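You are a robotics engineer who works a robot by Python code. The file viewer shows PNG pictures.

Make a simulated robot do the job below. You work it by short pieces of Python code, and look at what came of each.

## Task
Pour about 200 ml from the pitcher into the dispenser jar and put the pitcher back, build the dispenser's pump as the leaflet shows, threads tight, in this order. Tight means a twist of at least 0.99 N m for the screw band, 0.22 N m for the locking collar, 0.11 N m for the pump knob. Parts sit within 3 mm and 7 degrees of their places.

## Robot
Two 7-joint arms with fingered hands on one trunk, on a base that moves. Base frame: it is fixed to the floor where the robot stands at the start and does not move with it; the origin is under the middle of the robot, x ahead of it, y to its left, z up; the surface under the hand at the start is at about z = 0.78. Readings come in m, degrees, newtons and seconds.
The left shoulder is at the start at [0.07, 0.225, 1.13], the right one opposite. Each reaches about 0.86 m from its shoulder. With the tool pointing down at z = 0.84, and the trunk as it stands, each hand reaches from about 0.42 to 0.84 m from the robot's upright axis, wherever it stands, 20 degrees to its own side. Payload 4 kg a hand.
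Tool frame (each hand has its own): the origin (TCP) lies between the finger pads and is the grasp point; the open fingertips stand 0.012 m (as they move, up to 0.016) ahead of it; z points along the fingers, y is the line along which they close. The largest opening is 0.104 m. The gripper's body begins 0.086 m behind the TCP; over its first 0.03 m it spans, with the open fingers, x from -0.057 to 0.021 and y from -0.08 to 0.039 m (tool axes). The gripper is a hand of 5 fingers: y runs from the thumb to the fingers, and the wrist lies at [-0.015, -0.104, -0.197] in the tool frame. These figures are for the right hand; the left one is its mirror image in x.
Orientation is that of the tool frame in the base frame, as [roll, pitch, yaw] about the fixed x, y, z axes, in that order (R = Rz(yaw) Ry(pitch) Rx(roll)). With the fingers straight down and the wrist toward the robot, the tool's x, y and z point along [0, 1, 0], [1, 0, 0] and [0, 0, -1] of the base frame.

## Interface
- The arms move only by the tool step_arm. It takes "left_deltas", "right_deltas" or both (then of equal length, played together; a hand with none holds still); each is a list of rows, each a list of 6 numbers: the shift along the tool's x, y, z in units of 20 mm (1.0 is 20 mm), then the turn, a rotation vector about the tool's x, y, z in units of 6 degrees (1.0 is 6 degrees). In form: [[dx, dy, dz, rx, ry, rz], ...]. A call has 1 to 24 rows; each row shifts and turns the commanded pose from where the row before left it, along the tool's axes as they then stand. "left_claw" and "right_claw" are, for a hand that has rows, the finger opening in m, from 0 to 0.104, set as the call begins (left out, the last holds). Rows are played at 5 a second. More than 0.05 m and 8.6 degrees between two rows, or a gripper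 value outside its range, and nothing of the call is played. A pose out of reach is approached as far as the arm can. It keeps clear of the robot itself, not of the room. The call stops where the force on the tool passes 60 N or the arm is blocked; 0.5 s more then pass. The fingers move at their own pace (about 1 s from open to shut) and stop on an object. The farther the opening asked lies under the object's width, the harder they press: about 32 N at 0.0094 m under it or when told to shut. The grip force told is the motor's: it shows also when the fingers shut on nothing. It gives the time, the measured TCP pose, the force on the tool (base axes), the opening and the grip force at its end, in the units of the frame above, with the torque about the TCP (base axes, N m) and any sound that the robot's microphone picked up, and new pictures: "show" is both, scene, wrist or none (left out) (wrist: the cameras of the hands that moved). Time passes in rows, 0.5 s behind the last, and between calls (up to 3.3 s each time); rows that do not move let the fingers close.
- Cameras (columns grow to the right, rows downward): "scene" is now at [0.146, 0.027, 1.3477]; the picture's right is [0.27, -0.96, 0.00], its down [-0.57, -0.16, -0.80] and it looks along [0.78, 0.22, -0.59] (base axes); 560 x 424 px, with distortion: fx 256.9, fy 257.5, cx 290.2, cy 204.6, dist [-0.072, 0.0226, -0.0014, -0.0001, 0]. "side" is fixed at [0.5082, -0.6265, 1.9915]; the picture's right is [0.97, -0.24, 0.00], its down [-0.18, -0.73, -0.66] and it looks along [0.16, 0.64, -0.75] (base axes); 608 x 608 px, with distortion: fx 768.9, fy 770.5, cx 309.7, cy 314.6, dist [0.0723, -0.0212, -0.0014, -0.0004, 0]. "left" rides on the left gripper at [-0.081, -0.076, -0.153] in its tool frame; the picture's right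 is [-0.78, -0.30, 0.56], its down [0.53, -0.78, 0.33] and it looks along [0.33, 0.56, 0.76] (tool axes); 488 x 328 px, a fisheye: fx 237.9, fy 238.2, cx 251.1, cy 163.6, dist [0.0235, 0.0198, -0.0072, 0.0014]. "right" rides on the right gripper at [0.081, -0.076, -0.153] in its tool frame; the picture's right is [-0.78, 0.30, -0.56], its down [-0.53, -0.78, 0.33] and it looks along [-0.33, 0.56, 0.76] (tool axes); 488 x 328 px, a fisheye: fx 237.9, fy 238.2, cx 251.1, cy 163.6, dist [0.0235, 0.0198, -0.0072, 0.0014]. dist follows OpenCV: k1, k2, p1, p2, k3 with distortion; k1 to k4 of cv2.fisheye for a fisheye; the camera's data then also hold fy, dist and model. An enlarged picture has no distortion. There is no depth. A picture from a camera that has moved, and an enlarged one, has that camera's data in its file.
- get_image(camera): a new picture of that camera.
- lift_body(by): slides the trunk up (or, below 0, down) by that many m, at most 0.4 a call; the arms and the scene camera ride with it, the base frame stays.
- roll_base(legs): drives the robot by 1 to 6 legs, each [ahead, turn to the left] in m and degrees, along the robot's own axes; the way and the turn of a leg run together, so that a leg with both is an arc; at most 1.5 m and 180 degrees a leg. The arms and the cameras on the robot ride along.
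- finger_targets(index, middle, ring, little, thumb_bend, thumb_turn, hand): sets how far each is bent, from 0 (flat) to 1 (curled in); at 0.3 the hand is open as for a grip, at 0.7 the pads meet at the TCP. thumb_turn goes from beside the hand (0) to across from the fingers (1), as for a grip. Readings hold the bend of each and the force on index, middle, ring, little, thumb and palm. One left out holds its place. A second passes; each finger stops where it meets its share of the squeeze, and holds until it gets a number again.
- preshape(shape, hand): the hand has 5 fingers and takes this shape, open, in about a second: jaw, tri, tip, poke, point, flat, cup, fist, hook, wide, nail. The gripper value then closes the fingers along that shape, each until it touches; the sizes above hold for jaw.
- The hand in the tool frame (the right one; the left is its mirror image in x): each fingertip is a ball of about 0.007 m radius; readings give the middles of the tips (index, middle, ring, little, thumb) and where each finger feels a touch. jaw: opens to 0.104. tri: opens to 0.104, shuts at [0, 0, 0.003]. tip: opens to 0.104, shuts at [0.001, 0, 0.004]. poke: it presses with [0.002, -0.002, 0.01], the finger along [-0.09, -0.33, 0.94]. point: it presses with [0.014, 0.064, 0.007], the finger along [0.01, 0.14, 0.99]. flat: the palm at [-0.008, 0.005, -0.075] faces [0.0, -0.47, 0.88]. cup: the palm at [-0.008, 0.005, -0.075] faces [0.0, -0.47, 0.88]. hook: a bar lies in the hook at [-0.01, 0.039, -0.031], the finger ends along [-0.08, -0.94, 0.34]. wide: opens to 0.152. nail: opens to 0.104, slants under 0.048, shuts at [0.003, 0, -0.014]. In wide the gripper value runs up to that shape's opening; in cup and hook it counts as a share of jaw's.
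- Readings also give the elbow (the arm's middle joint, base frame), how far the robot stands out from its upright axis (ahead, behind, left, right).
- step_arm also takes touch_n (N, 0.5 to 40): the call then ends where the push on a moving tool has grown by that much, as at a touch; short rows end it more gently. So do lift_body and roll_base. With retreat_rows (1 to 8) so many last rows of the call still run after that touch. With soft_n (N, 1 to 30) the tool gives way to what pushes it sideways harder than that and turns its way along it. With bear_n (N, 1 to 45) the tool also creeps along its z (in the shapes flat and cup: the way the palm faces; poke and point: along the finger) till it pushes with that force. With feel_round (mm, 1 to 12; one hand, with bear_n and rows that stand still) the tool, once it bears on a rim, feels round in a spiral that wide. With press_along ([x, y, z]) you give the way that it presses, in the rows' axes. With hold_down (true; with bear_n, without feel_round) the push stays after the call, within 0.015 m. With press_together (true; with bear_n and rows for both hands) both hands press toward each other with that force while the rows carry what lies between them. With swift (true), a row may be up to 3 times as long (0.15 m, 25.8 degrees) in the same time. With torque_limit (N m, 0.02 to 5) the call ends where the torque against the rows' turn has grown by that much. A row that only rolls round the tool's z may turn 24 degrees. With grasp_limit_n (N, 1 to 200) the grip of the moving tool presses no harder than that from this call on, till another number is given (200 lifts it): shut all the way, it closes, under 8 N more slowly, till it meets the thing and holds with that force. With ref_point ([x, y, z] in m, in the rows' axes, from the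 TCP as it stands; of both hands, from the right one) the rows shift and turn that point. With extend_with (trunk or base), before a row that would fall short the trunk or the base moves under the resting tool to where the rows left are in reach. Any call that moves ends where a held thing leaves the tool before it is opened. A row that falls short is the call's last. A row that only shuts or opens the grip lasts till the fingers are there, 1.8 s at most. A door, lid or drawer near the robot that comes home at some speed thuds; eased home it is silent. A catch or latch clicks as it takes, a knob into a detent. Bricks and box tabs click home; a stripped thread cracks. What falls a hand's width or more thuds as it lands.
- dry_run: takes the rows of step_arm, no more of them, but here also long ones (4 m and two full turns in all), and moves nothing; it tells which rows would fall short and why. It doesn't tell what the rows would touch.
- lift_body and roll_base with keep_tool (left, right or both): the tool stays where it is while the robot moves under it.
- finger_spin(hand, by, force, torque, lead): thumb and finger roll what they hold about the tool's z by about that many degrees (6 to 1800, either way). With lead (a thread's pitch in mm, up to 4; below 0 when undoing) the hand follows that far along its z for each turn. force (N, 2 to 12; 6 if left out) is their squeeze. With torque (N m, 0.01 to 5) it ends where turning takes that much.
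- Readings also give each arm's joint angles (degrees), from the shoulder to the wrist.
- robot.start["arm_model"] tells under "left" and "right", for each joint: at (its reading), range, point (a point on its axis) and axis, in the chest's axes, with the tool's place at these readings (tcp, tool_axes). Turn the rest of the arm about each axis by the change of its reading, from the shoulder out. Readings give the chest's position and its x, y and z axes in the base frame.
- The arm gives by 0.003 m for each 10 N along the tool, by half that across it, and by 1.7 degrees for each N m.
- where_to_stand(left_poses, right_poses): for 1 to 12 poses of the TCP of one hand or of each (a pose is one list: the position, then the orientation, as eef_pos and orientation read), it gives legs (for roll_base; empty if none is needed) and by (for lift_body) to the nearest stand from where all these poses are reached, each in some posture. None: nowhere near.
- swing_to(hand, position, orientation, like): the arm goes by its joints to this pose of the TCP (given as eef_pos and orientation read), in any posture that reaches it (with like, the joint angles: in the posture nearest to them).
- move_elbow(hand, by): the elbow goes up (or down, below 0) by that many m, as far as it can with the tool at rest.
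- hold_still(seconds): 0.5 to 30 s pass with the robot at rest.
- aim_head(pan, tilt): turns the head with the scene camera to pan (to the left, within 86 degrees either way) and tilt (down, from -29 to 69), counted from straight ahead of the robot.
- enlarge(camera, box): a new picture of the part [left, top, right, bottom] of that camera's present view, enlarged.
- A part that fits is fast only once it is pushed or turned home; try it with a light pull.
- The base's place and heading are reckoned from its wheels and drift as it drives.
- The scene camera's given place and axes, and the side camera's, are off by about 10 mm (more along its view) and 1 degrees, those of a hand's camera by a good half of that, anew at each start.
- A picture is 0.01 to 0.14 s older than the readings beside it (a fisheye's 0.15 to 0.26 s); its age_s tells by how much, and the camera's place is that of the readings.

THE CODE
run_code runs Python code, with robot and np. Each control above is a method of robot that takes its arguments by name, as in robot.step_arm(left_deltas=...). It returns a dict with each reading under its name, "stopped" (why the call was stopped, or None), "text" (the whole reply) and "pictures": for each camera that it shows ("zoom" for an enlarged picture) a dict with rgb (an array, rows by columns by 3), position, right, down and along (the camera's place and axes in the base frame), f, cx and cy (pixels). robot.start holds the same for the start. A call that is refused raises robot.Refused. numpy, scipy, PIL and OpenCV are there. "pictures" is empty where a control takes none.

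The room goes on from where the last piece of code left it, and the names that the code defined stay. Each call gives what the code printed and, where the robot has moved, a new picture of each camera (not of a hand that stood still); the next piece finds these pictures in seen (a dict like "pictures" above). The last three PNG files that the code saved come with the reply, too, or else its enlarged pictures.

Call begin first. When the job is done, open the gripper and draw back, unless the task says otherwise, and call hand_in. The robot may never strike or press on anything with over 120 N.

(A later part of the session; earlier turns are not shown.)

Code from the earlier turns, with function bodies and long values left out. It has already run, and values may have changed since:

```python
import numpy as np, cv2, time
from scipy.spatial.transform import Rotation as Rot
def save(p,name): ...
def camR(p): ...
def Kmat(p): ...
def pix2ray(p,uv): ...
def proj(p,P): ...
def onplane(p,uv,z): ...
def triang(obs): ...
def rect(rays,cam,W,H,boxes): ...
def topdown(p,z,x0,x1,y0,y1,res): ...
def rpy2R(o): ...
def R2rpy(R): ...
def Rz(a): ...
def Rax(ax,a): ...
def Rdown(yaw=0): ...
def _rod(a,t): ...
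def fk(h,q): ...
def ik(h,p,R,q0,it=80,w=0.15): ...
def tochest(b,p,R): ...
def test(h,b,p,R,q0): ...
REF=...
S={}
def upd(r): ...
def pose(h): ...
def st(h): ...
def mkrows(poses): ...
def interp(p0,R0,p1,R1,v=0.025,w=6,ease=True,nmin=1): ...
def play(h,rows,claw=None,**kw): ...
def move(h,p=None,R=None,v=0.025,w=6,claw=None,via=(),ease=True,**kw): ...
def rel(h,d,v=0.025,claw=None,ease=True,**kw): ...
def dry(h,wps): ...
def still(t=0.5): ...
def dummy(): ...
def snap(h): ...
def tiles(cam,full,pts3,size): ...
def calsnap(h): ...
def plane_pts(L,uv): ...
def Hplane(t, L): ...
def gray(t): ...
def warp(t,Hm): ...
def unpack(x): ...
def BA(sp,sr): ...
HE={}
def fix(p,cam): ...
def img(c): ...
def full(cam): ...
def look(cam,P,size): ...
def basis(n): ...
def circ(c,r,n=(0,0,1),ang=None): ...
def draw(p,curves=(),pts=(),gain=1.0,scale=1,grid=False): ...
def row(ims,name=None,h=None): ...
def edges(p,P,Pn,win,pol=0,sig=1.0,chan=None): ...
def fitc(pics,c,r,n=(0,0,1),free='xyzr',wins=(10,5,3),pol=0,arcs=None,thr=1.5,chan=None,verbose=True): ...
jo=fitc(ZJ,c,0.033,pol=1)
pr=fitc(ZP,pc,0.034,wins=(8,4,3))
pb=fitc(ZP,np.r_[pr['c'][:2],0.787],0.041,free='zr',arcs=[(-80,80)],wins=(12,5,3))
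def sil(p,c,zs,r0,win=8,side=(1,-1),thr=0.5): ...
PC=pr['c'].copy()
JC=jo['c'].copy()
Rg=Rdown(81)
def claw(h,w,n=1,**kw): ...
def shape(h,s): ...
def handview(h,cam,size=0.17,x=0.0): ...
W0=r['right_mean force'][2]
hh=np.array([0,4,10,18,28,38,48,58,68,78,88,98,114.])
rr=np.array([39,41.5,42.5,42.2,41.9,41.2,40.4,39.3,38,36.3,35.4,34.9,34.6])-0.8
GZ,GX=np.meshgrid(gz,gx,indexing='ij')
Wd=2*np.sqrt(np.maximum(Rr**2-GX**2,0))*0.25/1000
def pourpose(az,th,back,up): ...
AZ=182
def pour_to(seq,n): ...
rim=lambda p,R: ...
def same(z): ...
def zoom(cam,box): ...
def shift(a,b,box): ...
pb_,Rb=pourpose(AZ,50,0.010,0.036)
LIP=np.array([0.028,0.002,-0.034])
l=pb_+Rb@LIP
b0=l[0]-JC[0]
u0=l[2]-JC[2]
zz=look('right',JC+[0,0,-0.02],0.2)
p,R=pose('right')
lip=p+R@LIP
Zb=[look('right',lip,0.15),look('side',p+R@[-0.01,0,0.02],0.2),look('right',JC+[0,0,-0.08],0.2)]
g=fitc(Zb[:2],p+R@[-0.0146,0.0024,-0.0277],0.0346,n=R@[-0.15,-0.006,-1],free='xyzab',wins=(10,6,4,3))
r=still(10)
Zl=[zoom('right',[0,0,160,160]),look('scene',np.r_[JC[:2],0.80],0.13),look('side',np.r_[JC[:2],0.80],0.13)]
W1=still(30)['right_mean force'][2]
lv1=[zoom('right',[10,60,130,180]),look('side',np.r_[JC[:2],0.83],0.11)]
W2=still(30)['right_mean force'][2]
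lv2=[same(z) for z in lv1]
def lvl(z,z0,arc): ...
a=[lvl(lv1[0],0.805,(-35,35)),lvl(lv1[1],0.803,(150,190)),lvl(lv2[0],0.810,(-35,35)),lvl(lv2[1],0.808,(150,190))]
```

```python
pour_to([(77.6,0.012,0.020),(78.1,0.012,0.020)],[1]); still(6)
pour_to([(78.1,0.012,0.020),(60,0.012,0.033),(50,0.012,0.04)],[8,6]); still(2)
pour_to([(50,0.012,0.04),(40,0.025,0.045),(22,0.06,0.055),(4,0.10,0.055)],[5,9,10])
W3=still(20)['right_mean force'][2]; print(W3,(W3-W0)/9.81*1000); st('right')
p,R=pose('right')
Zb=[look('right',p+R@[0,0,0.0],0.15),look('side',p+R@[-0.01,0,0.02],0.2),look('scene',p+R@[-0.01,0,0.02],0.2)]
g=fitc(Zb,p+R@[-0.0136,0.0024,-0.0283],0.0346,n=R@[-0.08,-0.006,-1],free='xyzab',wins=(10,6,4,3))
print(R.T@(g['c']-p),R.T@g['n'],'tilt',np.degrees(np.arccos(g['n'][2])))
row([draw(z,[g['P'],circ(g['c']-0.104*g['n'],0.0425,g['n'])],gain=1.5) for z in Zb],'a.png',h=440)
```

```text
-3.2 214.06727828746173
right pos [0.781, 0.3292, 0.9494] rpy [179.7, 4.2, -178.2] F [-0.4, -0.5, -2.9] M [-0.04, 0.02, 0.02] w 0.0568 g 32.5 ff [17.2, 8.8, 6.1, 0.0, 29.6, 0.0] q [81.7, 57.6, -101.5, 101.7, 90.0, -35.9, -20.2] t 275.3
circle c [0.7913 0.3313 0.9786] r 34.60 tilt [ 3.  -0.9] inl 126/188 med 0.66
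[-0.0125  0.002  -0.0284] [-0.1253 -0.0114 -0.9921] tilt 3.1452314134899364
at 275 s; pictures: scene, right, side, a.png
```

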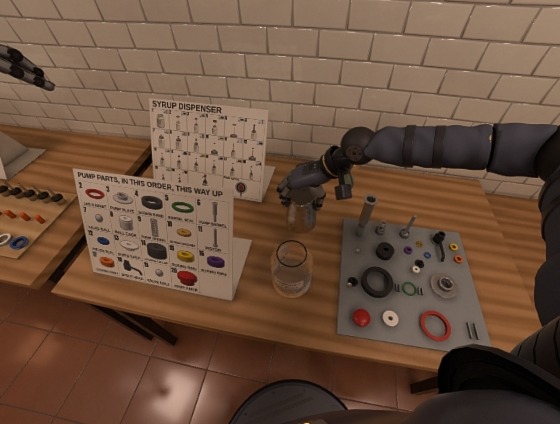

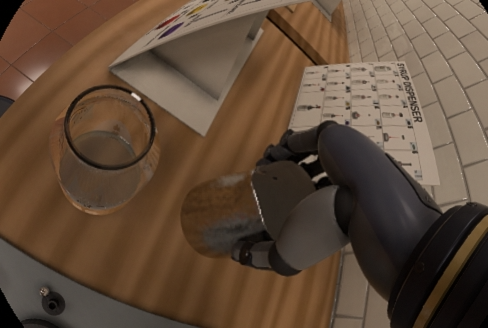

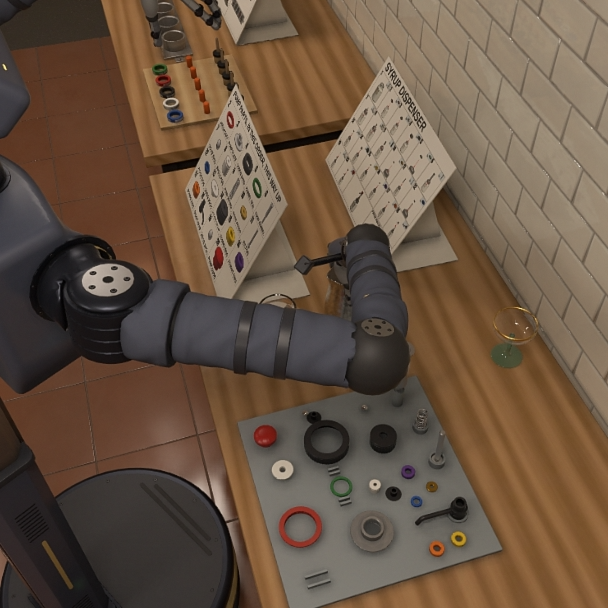

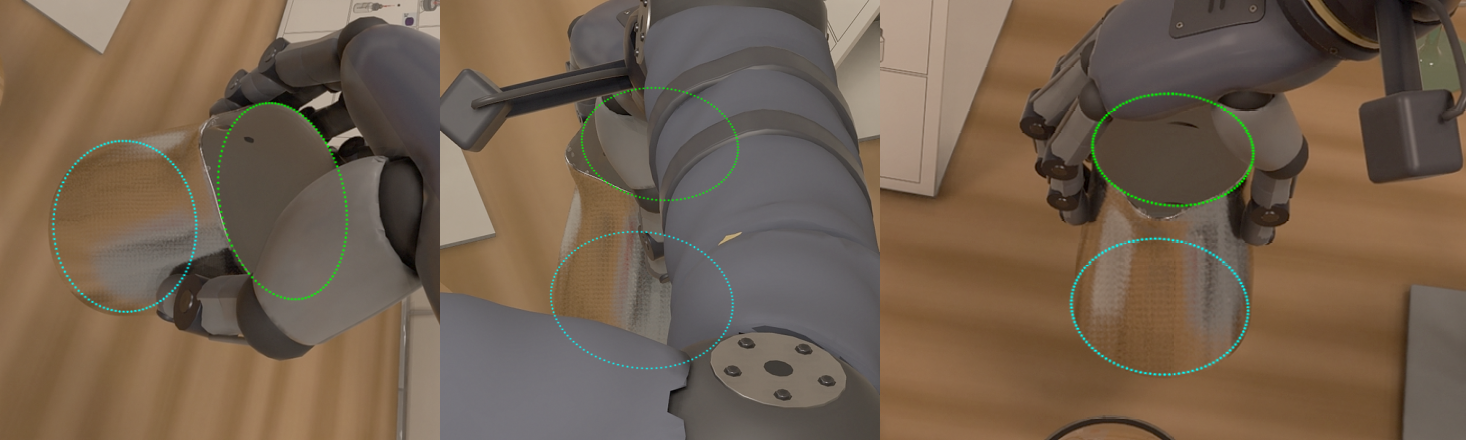

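```python
nt=R.T@g['n']; ct=R.T@(g['c']-p)
v_=Rg@nt; Rs=Rot.from_rotvec(np.cross(v_,[0,0,1])).as_matrix()@Rg; print(Rs@nt)
ps=np.array([0.9495,0.378,0.891])-Rs@ct
rel('right',[0,0,0.03],v=0.01); upd(robot.lift_body(by=-0.07))
print(dry('right',[(ps+[0,0,0.02],Rs),(ps-[0,0,0.005],Rs)])[:200])
move('right',ps+[0,0,0.02],Rs,v=0.009,w=2); st('right')
r=rel('right',[0,0,-0.028],v=0.002,ease=False,touch_n=4.0); st('right'); print(ps, still(2)['right_mean force'])
Zb=[look('scene',PC+[0,0,-0.04],0.2),look('right',PC+[0,0,-0.04],0.2)]
row([draw(z,[pr['P'],pb['P']],gain=1.5) for z in Zb],'a.png',h=440)
```

```text
[ 0.0003 -0.0001  1.    ]
every row is in reach
right fingertips at the last pose, as now bent (base frame): [[0.941, 0.418, 0.849], [0.957, 0.419, 0.851], [0.973, 0.412, 0.858], [0.986, 0.41, 0.871], [0.934, 0.34, 0.852]]
right pos [0.9384, 0.3784, 0.8803] rpy [-179.2, 7.2, 171.4] F [-0.3, 0.8, -3.4] M [-0.02, 0.01, 0.0] w 0.0568 g 31.7 ff [16.6, 8.7, 4.6, 0.1, 29.0, 0.0] q [79.0, 39.0, -93.3, 61.4, 101.8, -42.2, -36.0] t 282.9
STOPPED: stopped in row 13 (right hand): the force on the tool changed by as much as was asked; the commanded pose now lies on the row's line, as far along as the tool got
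right pos [0.9397, 0.3768, 0.8608] rpy [-179.3, 7.2, 171.3] F [0.1, -0.1, -1.5] M [0.05, 0.03, -0.02] w 0.0566 g 31.6 ff [17.0, 9.0, 4.7, 0.1, 29.6, 0.1] q [76.5, 38.2, -92.3, 59.5, 101.8, -40.8, -37.9] t 286.0
[0.9404 0.3771 0.8613] [-0.07, -0.2, -1.83]
at 288 s; pictures: scene, right, left, side, a.png
```

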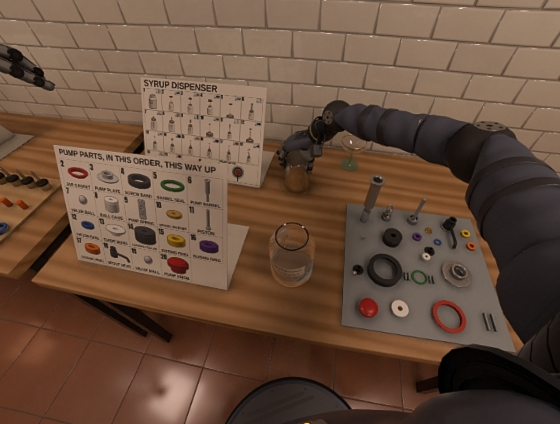

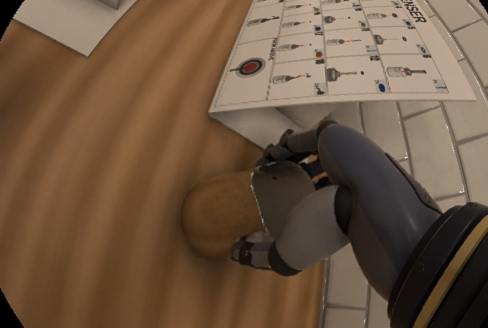

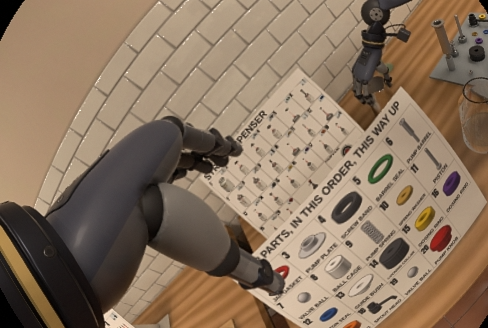

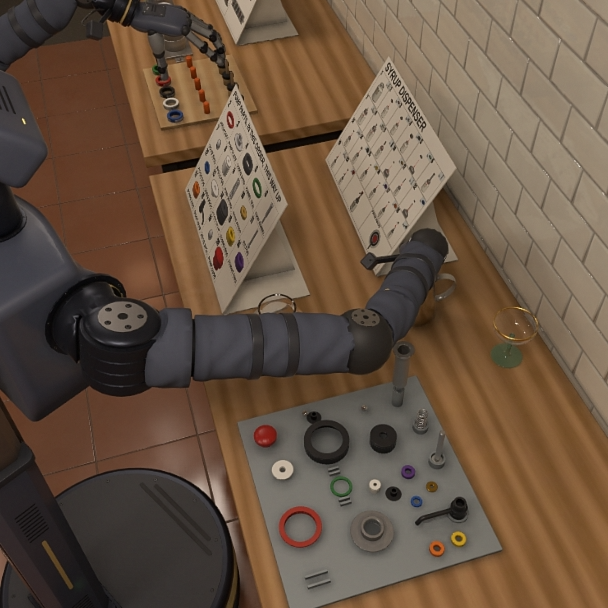

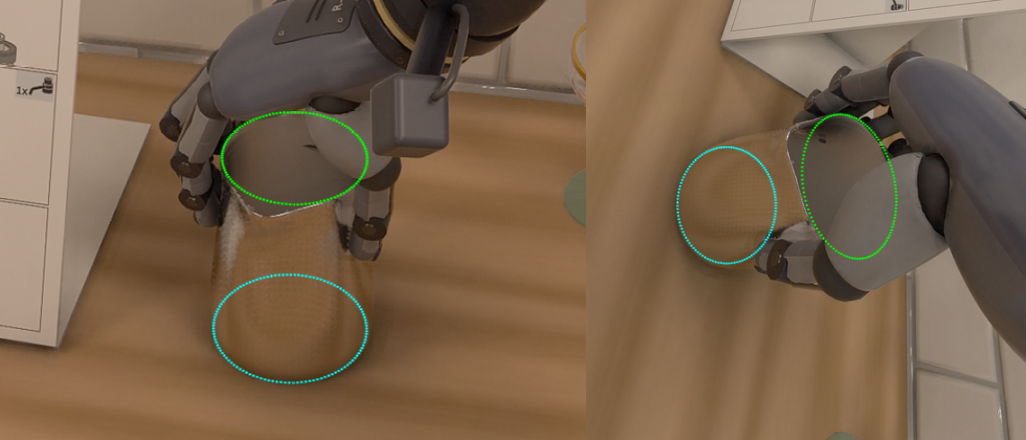

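```python
rel('right',[0,0,-0.0007]); claw('right',0.104,6); st('right')
rel('right',[0,0,0.08],v=0.01); move('right',(0.80,0.22,1.12),Rdown(50)); st('right')
def Rside(h,az,pitch=0):
    z=np.array([np.cos(np.radians(az))*np.cos(np.radians(pitch)),np.sin(np.radians(az))*np.cos(np.radians(pitch)),-np.sin(np.radians(pitch))])
    y=np.array([-np.sin(np.radians(az)),np.cos(np.radians(az)),0])*(1 if h=='left' else -1)
    return np.c_[np.cross(y,z),y,z]
qR=np.array([70,45,-70,90,85,-65,20.]);qL=np.array([20,30,-30,100,10,-20,0.])
for b in [(0.15,0.12,0,1.25),(0.18,0.12,0,1.25),(0.18,0.10,15,1.25),(0.20,0.05,20,1.25),(0.16,0.18,0,1.25),(0.17,0.15,10,1.25),(0.17,0.15,10,1.15)]:
    o=[]
    for p_,y_ in [((0.60,-0.06,0.79),20),((0.59,0.13,0.79),30),((0.86,-0.14,0.79),0),((0.87,0.02,0.88),10),((0.84,0.15,0.95),30),((0.651,0.325,0.93),0),((0.651,0.325,0.93),45),((0.651,0.325,0.93),100),((0.651,0.325,1.1),0),((0.651,0.325,1.1),45),((0.651,0.325,1.1),100)]:
        q,e,mg,pts=test('right',b,p_,Rdown(y_),qR);o.append(round(mg) if e<0.002 else 'X')
    o2=[]
    for az in (-20,-45):
      for pt in (0,20):
        q,e,mg,pts=test('left',b,(0.651,0.325,0.85),Rside('left',az,pt),qL);o2.append(round(mg) if e<0.002 else 'X')
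    print(b,o,o2,np.round(q))
z=same(dict(cam='side',box=[375,240,477,342]));row([REF['pitcher'],z,look('right',JC+[0,0,-0.1],0.3)],'a.png',h=400)
```

```text
right pos [0.9372, 0.3767, 0.8595] rpy [-179.2, 7.3, 171.2] F [-0.1, 1.2, 0.4] M [0.0, 0.02, 0.01] w 0.0957 g 0.0 ff [0.0, 0.0, 0.0, 0.0, 0.1, 0.0] q [76.4, 38.2, -92.4, 59.7, 101.6, -40.8, -37.6] t 294.7
right pos [0.8017, 0.2198, 1.1198] rpy [-179.8, 0.0, 139.8] F [0.0, 0.0, -0.6] M [0.03, 0.02, -0.01] w 0.0957 g 0.1 ff [0.0, 0.0, 0.0, 0.1, 0.1, 0.0] q [107.4, 75.9, -88.1, 116.8, 86.9, -71.4, 25.8] t 301.1
(0.15, 0.12, 0, 1.25) [32, 40, 47, 40, 31, 8, 19, 15, 8, 20, 16] [22, 'X', 49, 29] [-19.   6.   2. 107.  32. -16.  51.]
(0.18, 0.12, 0, 1.25) [27, 35, 56, 45, 35, 8, 20, 18, 8, 20, 18] [23, 'X', 47, 29] [-24.   6.   2. 110.  33. -14.  50.]
(0.18, 0.1, 15, 1.25) [19, 27, 66, 57, 54, 20, 35, 36, 22, 35, 36] [22, 1, 52, 32] [-11.   9. -11. 102.  36. -18.  47.]
(0.2, 0.05, 20, 1.25) [15, 27, 56, 53, 50, 18, 32, 35, 19, 33, 35] [27, 9, 58, 40] [ -8.  17. -14. 100.  48. -17.  42.]
(0.16, 0.18, 0, 1.25) [31, 33, 48, 49, 41, 19, 30, 27, 19, 30, 27] [21, 'X', 40, 21] [-20.  -2.  -2. 108.  19. -15.  55.]
(0.17, 0.15, 10, 1.25) [23, 27, 66, 61, 55, 21, 37, 37, 25, 38, 37] [20, 'X', 44, 25] [-15.   2.  -9. 105.  24. -17.  52.]
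(0.17, 0.15, 10, 1.15) [10, 14, 63, 52, 48, 23, 38, 38, 25, 37, 35] ['X', 19, 30, 22] [-13.   4. -10. 122.  10. -35.  70.]
at 303 s; pictures: scene, right, side, a.png
```

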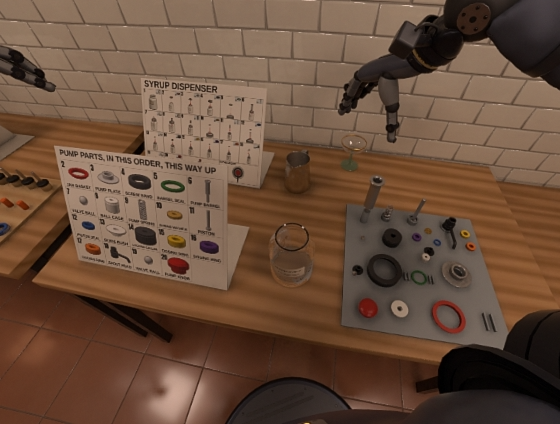

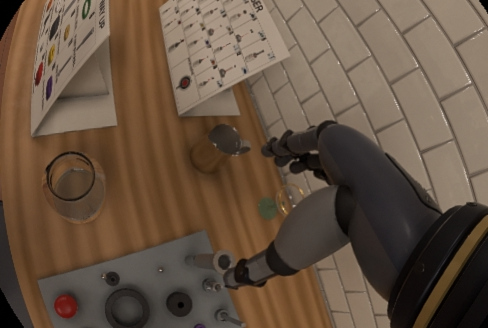

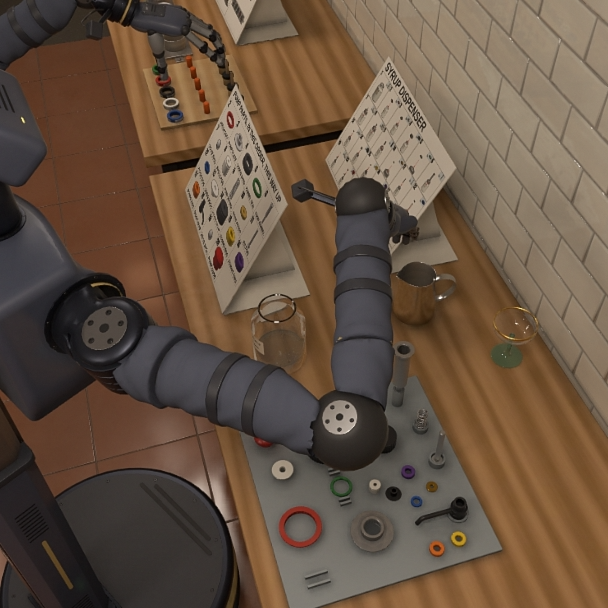

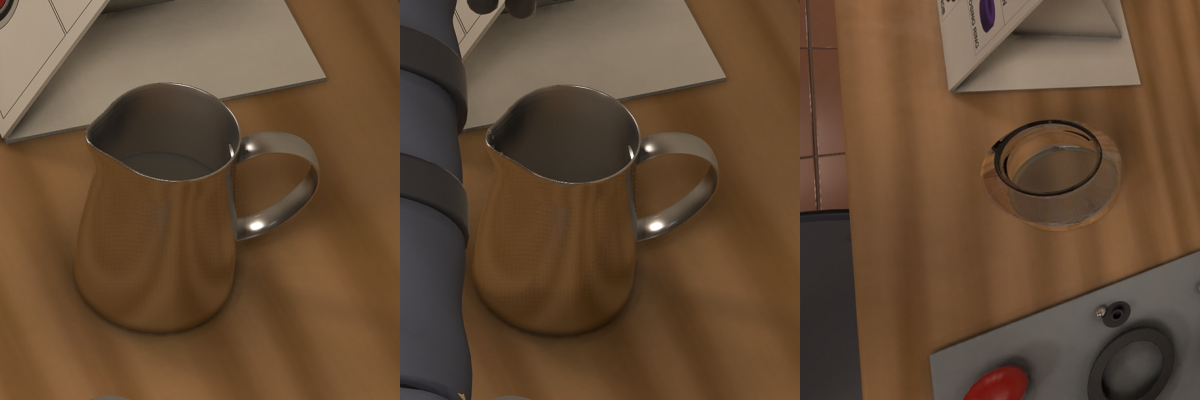

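```python
move('right',(0.93,0.35,1.06),Rdown(81)); still()
z=look('right',PC+[0,0,-0.03],0.12)
g=fitc(z,PC,0.0346,free='xy',wins=(10,4,3))
row([draw(z,gain=1.8,grid=True,scale=2)[100:900,100:900],draw(z,[g['P']]+[circ(np.r_[g['c'][:2],0.777+h_/1000],(np.interp(h_,hh,rr))/1000) for h_ in (1,19,26)],gain=1.8,scale=2)[100:900,100:900]],'a.png')
print([ (h_,round(299-Wd[GZ<h_].sum())) for h_ in (17,19,21,26)])
```

```text
circle c [0.9477 0.3766 0.8912] r 34.60 tilt [0. 0.] inl 104/141 med 0.57
[(17, 214), (19, 203), (21, 193), (26, 166)]
at 308 s; pictures: scene, right, side, a.png
```

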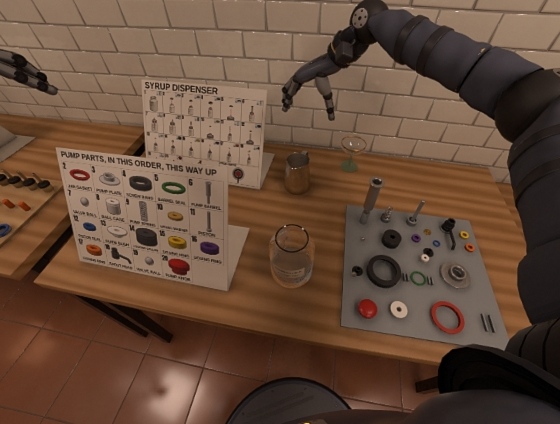

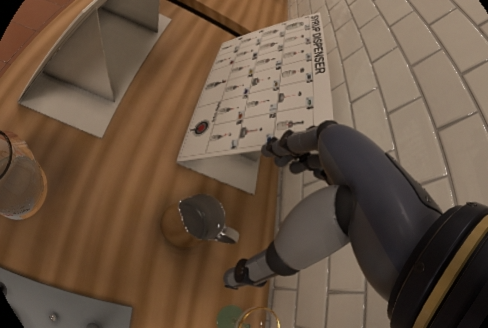

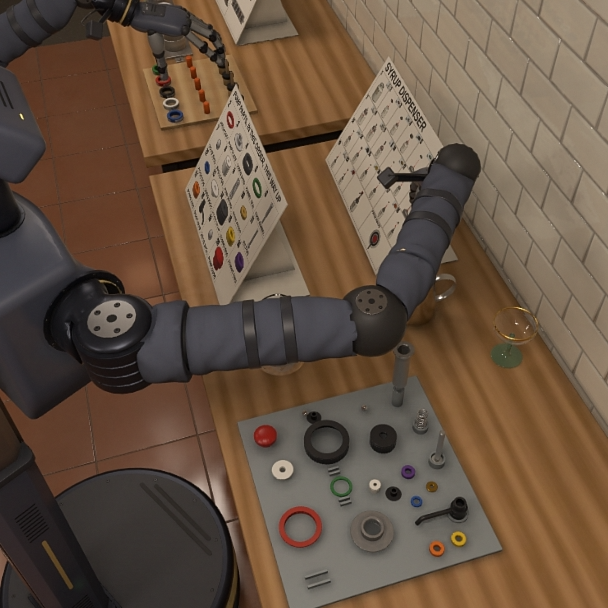

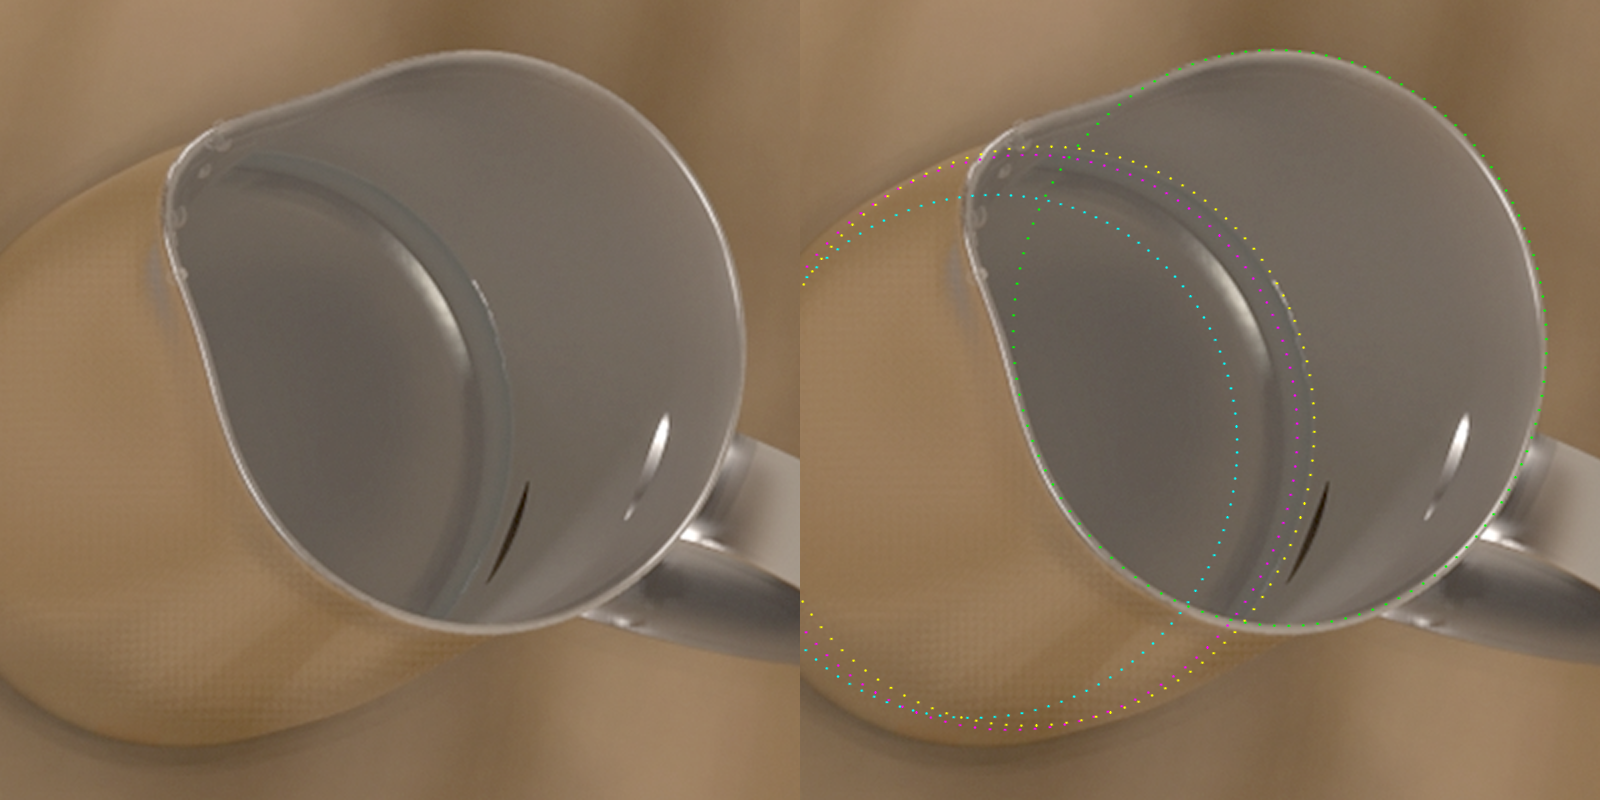

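```python
ZL=[z]
def cam_at(h,cpos,R): return np.array(cpos)-R@HE[h][0]
Rv=Rax([0,1,0],22)@Rdown(70); p_=cam_at('right',(0.90,0.35,1.20),Rv); print(p_,dry('right',[(p_,Rv)])[:150])
Rv2=Rax([0,1,0],5)@Rdown(81); p2_=cam_at('right',(0.82,0.32,1.13),Rv2); print(p2_,dry('right',[(p_,Rv),(p2_,Rv2)])[:150])
```

```text
[0.9428 0.3948 1.0154] every row is in reach
right fingertips at the last pose, as now bent (base frame): [[0.954, 0.451, 1.007], [0.969, 0.446, 1.0], [0.985, 0.44, 0.997], 
[0.9044 0.3848 0.9669] every row is in reach
right fingertips at the last pose, as now bent (base frame): [[0.906, 0.442, 0.963], [0.923, 0.44, 0.961], [0.94, 0.438, 0.963],
at 310 s; pictures: scene, side
```

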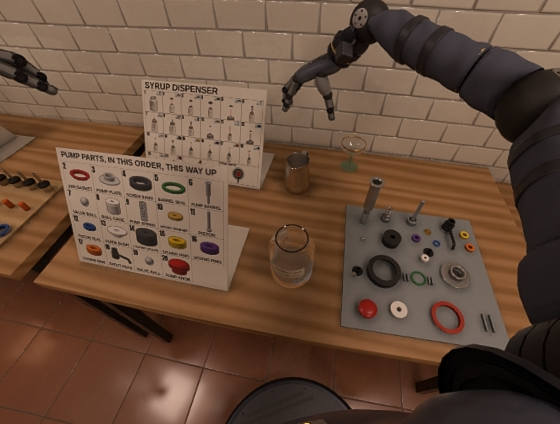

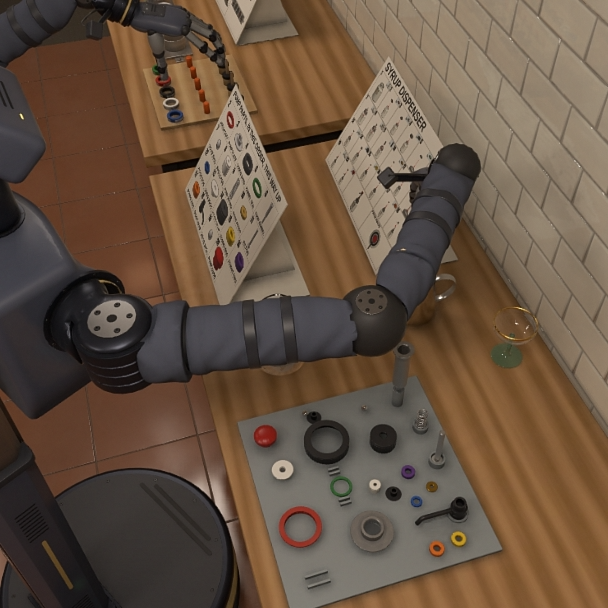

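```python
for pp,RR in ((p_-[0,0.02,0],Rv),(p2_-[0,0.015,0],Rv2)):
    move('right',pp,RR,v=0.015); still(); ZL.append(look('right',PC+[0,0,-0.03],0.12))
def recenter(z,c,f):
    z=dict(z); z['position']=z['position']+(np.array(c)-f['c']); return z
C0=np.array([0.9477,0.3766,0.8912])
ZL2=[]
for z in ZL:
    f_=fitc(z,C0,0.0346,free='xyz',wins=(10,4,2),pol=0,arcs=[(70,290)])
    f_=fitc(z,C0,0.0346,free='xy',wins=(10,4,2),pol=0,arcs=[(70,290)])
    ZL2.append(recenter(z,C0,f_))
row([draw(z,[circ(C0,0.0346)]+[circ(np.r_[C0[:2],0.777+h_/1000],(np.interp(h_,hh,rr))/1000) for h_ in (19,26)],gain=1.8,scale=2)[100:900,100:900] for z in ZL2[1:]],'a.png')
```

```text
circle c [0.9472 0.3764 0.8912] r 34.60 tilt [0. 0.] inl 84/91 med 0.29
circle c [0.9473 0.3765 0.8912] r 34.60 tilt [0. 0.] inl 84/91 med 0.26
circle c [0.9469 0.3754 0.897 ] r 34.60 tilt [0. 0.] inl 93/100 med 0.36
circle c [0.9479 0.377  0.8912] r 34.60 tilt [0. 0.] inl 77/84 med 0.38
circle c [0.9493 0.3771 0.8892] r 34.60 tilt [0. 0.] inl 59/59 med 0.19
circle c [0.9482 0.3761 0.8912] r 34.60 tilt [0. 0.] inl 59/61 med 0.25
at 317 s; pictures: scene, right, side, a.png
```

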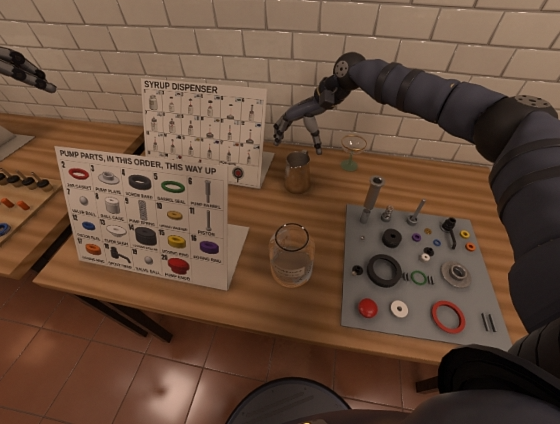

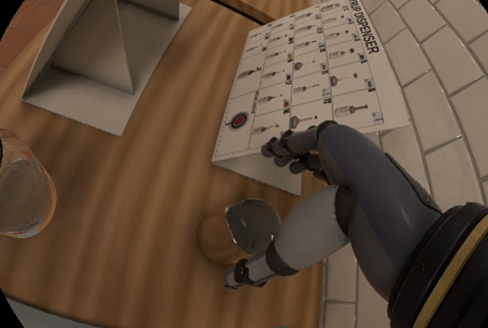

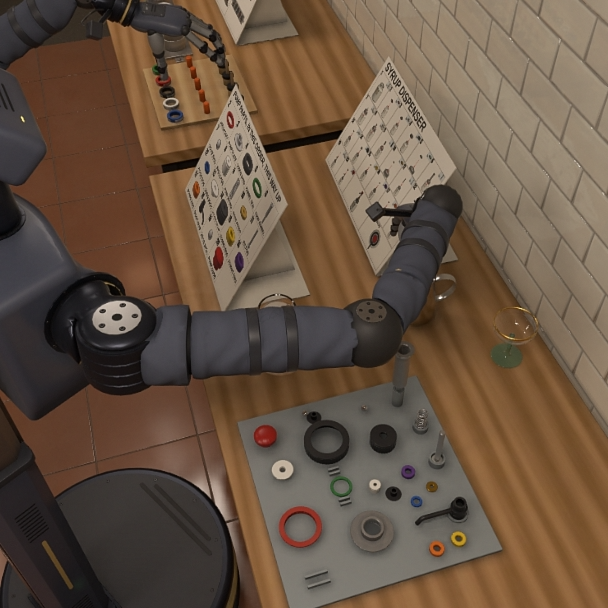

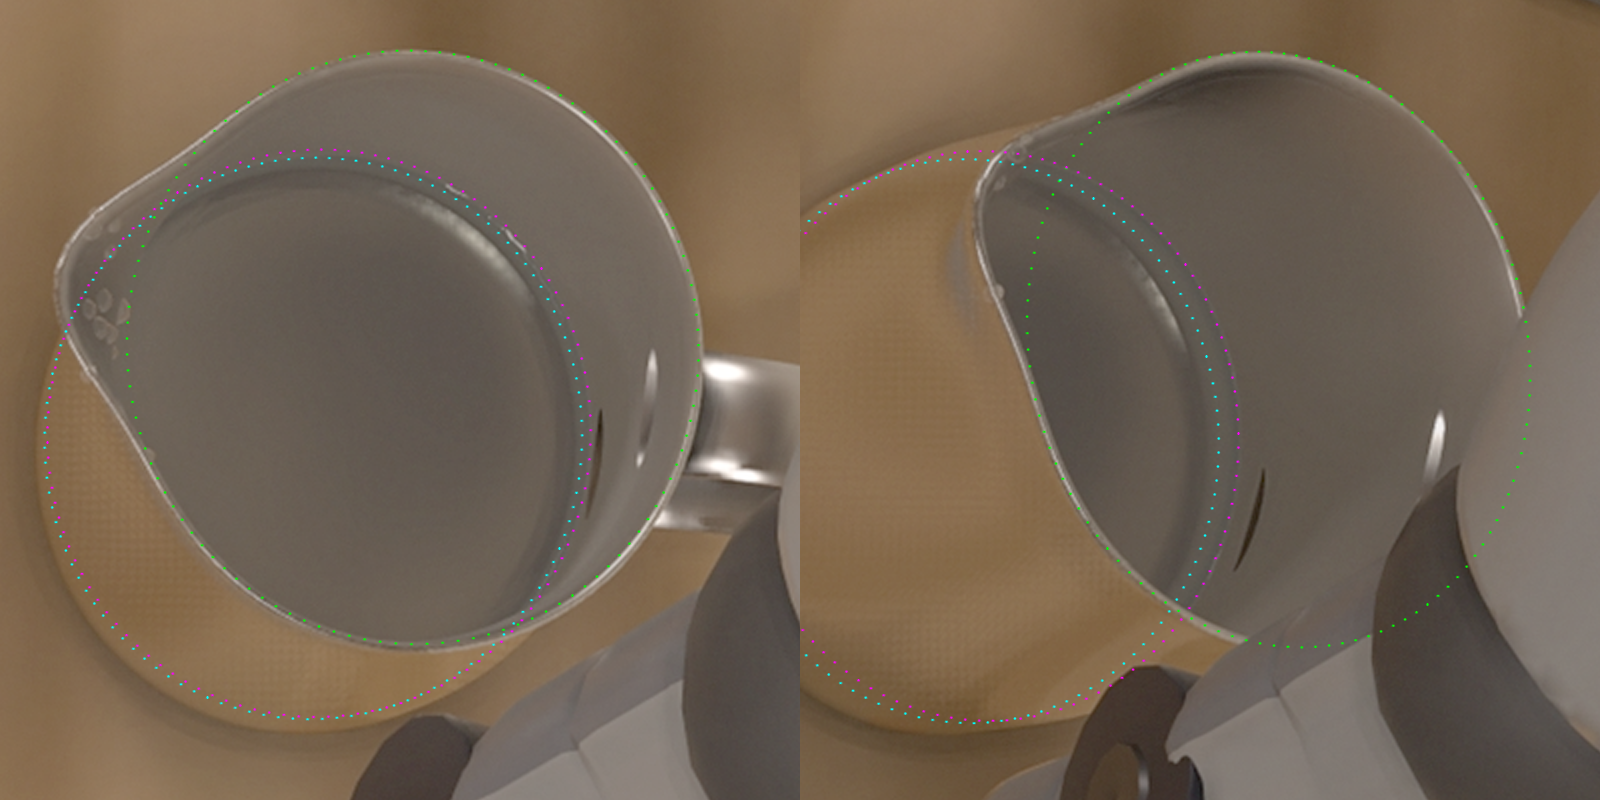

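```python
pg=np.r_[C0[:2]+0.010*Rg[:2,0],0.857]
claw('right',0.09,2);claw('right',0.104,5)
move('right',pg+[0,0,0.06],Rg,v=0.015); move('right',pg+[0,0,0.052],Rg); st('right')
r=move('right',pg,Rg,v=0.008,touch_n=4); st('right')
claw('right',0.0,10,grasp_limit_n=6)
claw('right',0.0,6,grasp_limit_n=200); st('right');print(S['right_touch'])
rel('right',[0,0,0.03],v=0.004); W4=still(30)['right_mean force'][2];print(W4)
p,R=pose('right')
Z=[look(c,PC+[0,0,0.0],0.2) for c in ('right','scene')]
f2=fitc(Z,PC+[0,0,0.03],0.0346,free='xyzab',wins=(12,8,4,3))
print(R.T@(f2['c']-p),R.T@f2['n'])
row([draw(z,[f2['P'],circ(f2['c']-0.104*f2['n'],0.0425,f2['n'])],gain=1.4) for z in Z],'a.png',h=400)
```

```text
right pos [0.9362, 0.3773, 0.9079] rpy [180.0, -0.2, 171.2] F [0.6, 0.9, -0.7] M [-0.03, 0.02, -0.03] w 0.1016 g 0.0 ff [0.1, 0.1, 0.0, 0.0, 0.0, 0.0] q [79.3, 37.6, -88.8, 55.4, 109.7, -50.4, -41.0] t 324.0
right pos [0.9389, 0.378, 0.856] rpy [-179.7, 0.1, 170.9] F [-0.1, 0.9, 0.0] M [0.01, 0.01, 0.01] w 0.1016 g 0.1 ff [0.0, 0.1, 0.1, 0.0, 0.0, 0.0] q [73.7, 34.6, -86.9, 49.9, 109.6, -47.4, -45.6] t 326.6
right pos [0.9393, 0.379, 0.8568] rpy [-179.7, 0.2, 170.8] F [-0.5, -1.3, 0.1] M [-0.1, 0.08, -0.02] w 0.0583 g 32.0 ff [17.1, 9.0, 4.4, 0.0, 31.1, 0.0] q [73.8, 34.6, -87.0, 49.8, 109.5, -47.6, -45.4] t 331.3
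[[0.0054, 0.0354, 0.0036], [-0.0103, 0.038, 0.0041], [-0.0253, 0.0342, -0.0004], None, [0.0003, -0.0358, 0.0036]]
-3.29
circle c [0.9497 0.379  0.9196] r 34.60 tilt [-1.1  1.1] inl 132/187 med 0.54
[-0.0107  0.0014 -0.0322] [ 0.0199  0.0125 -0.9997]
at 364 s; pictures: scene, right, side, a.png
```

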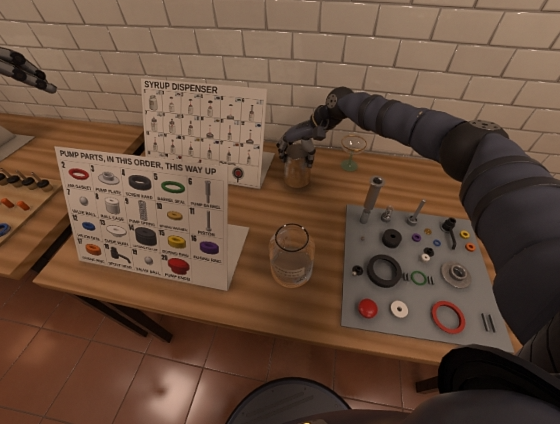

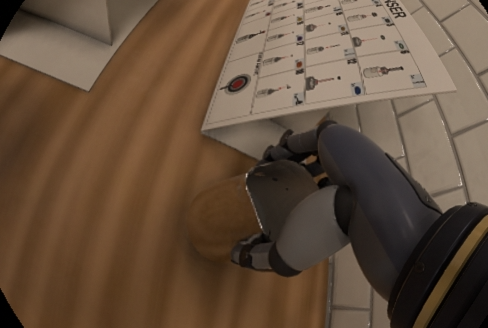

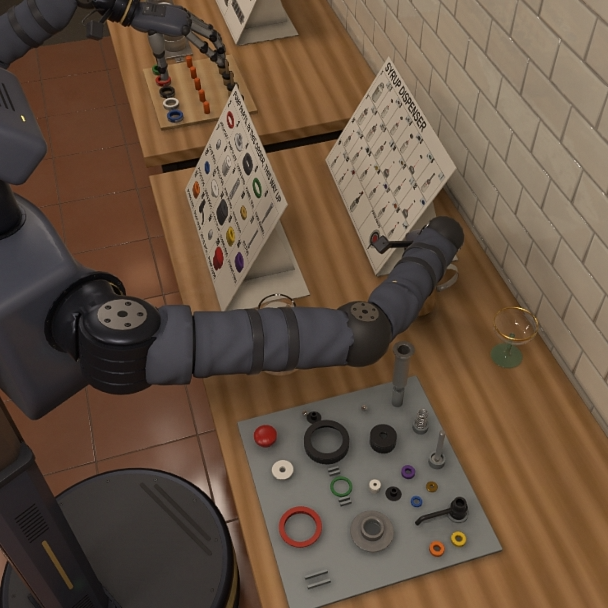

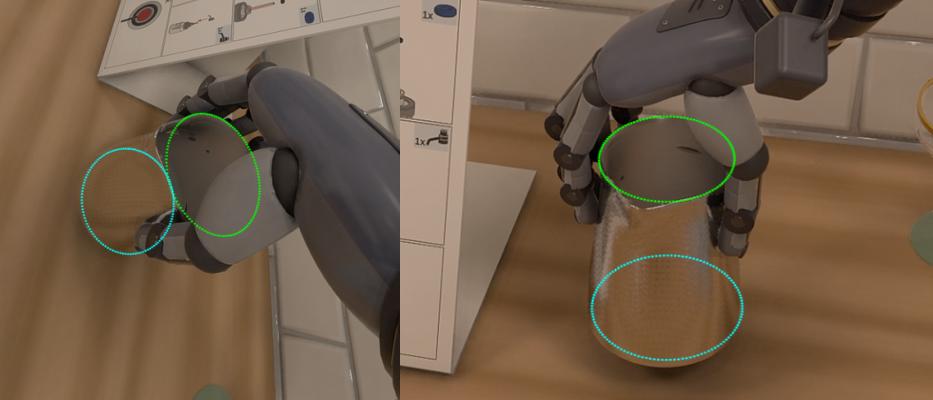

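```python
LIP=np.array([0.031,0.0014,-0.033])
move('right',*pourpose(AZ,0,0.10,-0.02),v=0.009,w=1.5); upd(robot.lift_body(by=0.07))
move('right',*pourpose(AZ,0,0.10,0.05),v=0.005)
pour_to([(0,0.10,0.05),(20,0.06,0.05),(40,0.025,0.045)],[12,12])
pour_to([(40,0.025,0.045),(52,0.012,0.038),(66,0.011,0.027)],[10,14]); print(still(5)['right_mean force']); st('right')
def pitchpose():
    p,R=pose('right')
    Zb=[look('right',p+R@LIP,0.15),look('side',p+R@[-0.01,0,0.02],0.2)]
    g=fitc(Zb,p+R@[-0.0125,0.0014,-0.031],0.0346,n=R@[-0.06,0,-1],free='xyzab',wins=(10,6,4,3))
    print(R.T@(g['c']-p),R.T@g['n'],'tilt',np.degrees(np.arccos(g['n'][2])),'lip',p+R@LIP-JC)
    row([draw(z,[g['P'],circ(g['c']-0.104*g['n'],0.0425,g['n']),jo['P']],gain=1.5) for z in Zb],'a.png',h=440); return g
g=pitchpose()
```

```text
[0.03, -0.06, -3.26]
right pos [0.7048, 0.3262, 0.9684] rpy [179.5, 66.2, -178.5] F [0.5, 0.6, -3.0] M [-0.02, 0.12, 0.02] w 0.0559 g 32.1 ff [18.2, 9.4, 5.1, 0.0, 31.5, 0.1] q [52.7, 50.6, -101.9, 131.9, -29.2, -77.0, 23.4] t 385.6
circle c [0.6814 0.3255 0.9921] r 34.60 tilt [-110.2   -5.3] inl 166/230 med 0.53
[-0.0122  0.0002 -0.031 ] [-0.0635 -0.0107 -0.9979] tilt 62.564493803391265 lip [0.011  0.0006 0.0275]
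at 386 s; pictures: scene, right, left, side, a.png
```

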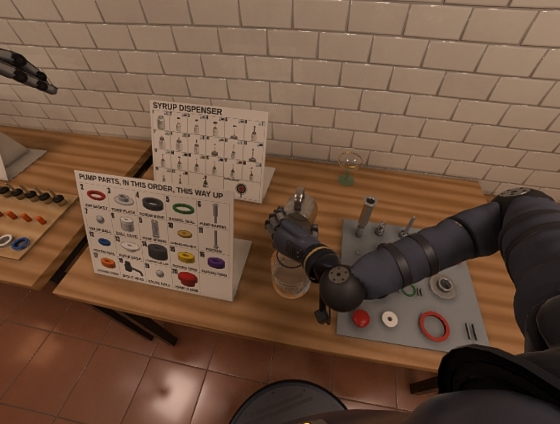

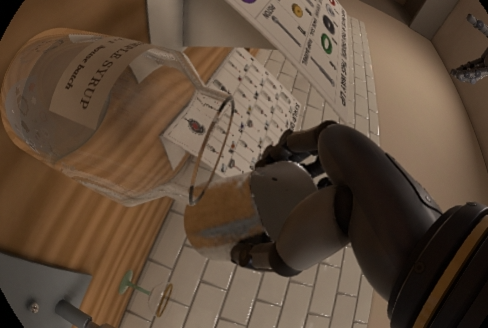

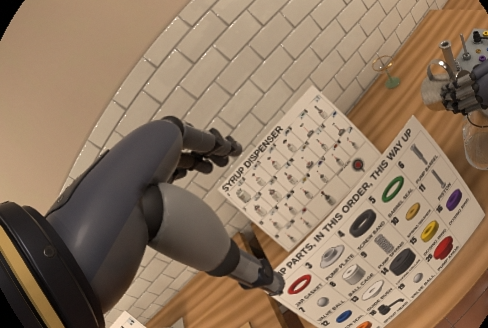

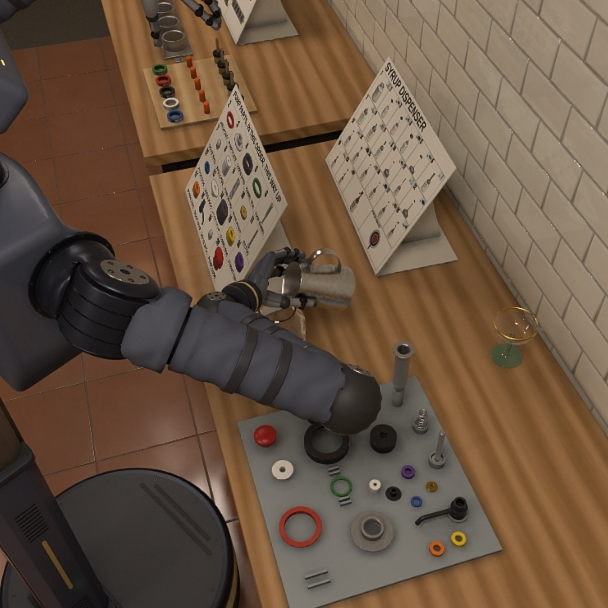

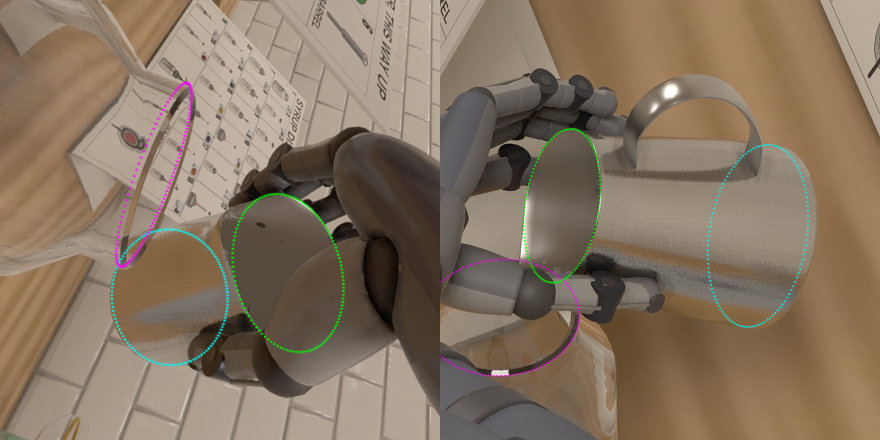

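```python
pour_to([(66,0.011,0.027),(77,0.011,0.020)],[12]); still(10)
W5=still(30)['right_mean force'][2]; print(W5); g=pitchpose()
z=same(lv1[1]); a=lvl(z,0.810,(150,190))
```

```text
-2.99
circle c [0.674  0.3257 0.9878] r 34.60 tilt [-198.   -10.1] inl 177/234 med 0.52
[-0.0112  0.0008 -0.0315] [-0.0615 -0.0165 -0.998 ] tilt 73.8814085476735 lip [0.0122 0.0005 0.0211]
circle c [0.6511 0.3256 0.81  ] r 48.50 tilt [0. 0.] inl 11/21 med 0.90
at 428 s; pictures: scene, right, side, a.png
```

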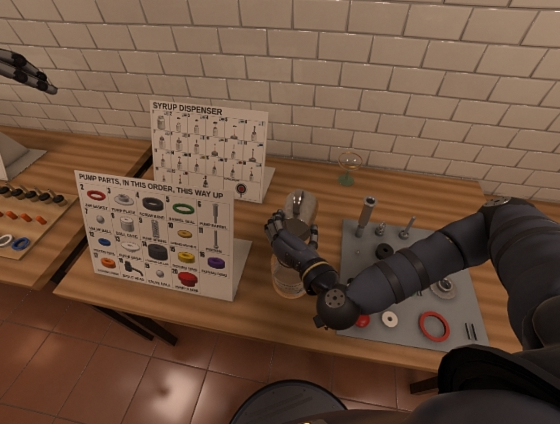

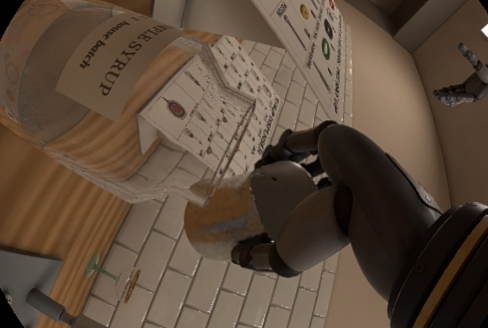

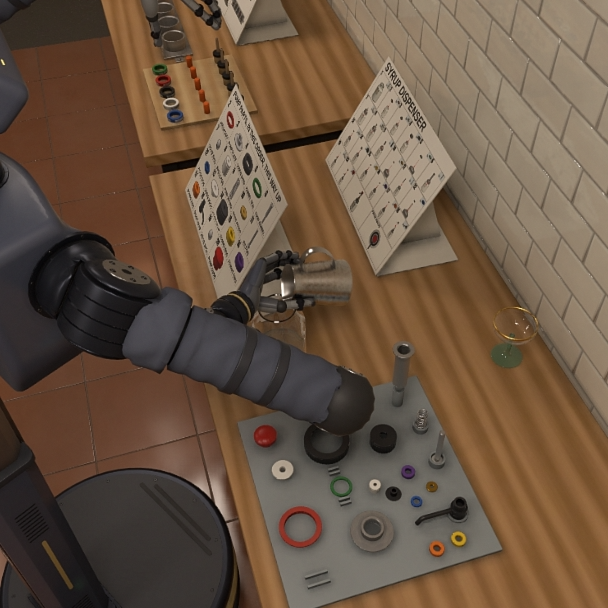

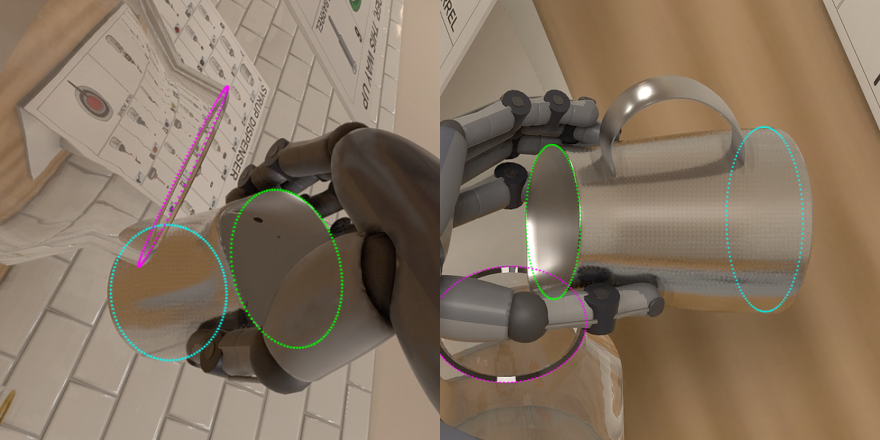

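```python
pour_to([(77,0.011,0.020),(78.4,0.011,0.020)],[2]); still(10)
W6=still(30)['right_mean force'][2]; print(W6); z=same(lv1[1]); a=lvl(z,0.8115,(150,190))
pour_to([(78.4,0.011,0.020),(60,0.012,0.033),(50,0.012,0.04)],[8,6]); still(2)
pour_to([(50,0.012,0.04),(40,0.025,0.045),(22,0.06,0.055),(3,0.10,0.055)],[5,9,10])
print(still(20)['right_mean force'][2])
p,R=pose('right')
Zb=[look('right',p+R@[0,0,0.0],0.15),look('side',p+R@[-0.01,0,0.02],0.2),look('scene',p+R@[-0.01,0,0.02],0.2)]
g=fitc(Zb,p+R@[-0.0112,0.001,-0.0315],0.0346,n=R@[-0.04,-0.006,-1],free='xyzab',wins=(10,6,4,3))
nt=R.T@g['n']; ct=R.T@(g['c']-p);print(ct,nt)
row([draw(z,[g['P'],circ(g['c']-0.104*g['n'],0.0425,g['n'])],gain=1.5) for z in Zb],'a.png',h=400)
```

```text
-2.95
circle c [0.6511 0.3256 0.8101] r 48.50 tilt [0. 0.] inl 6/19 med 1.89
-2.94
circle c [0.7919 0.3286 0.9828] r 34.60 tilt [-1.6  1. ] inl 115/208 med 0.83
[-0.0096 -0.0008 -0.0318] [-0.0269  0.0225 -0.9994]
at 500 s; pictures: scene, right, side, a.png
```

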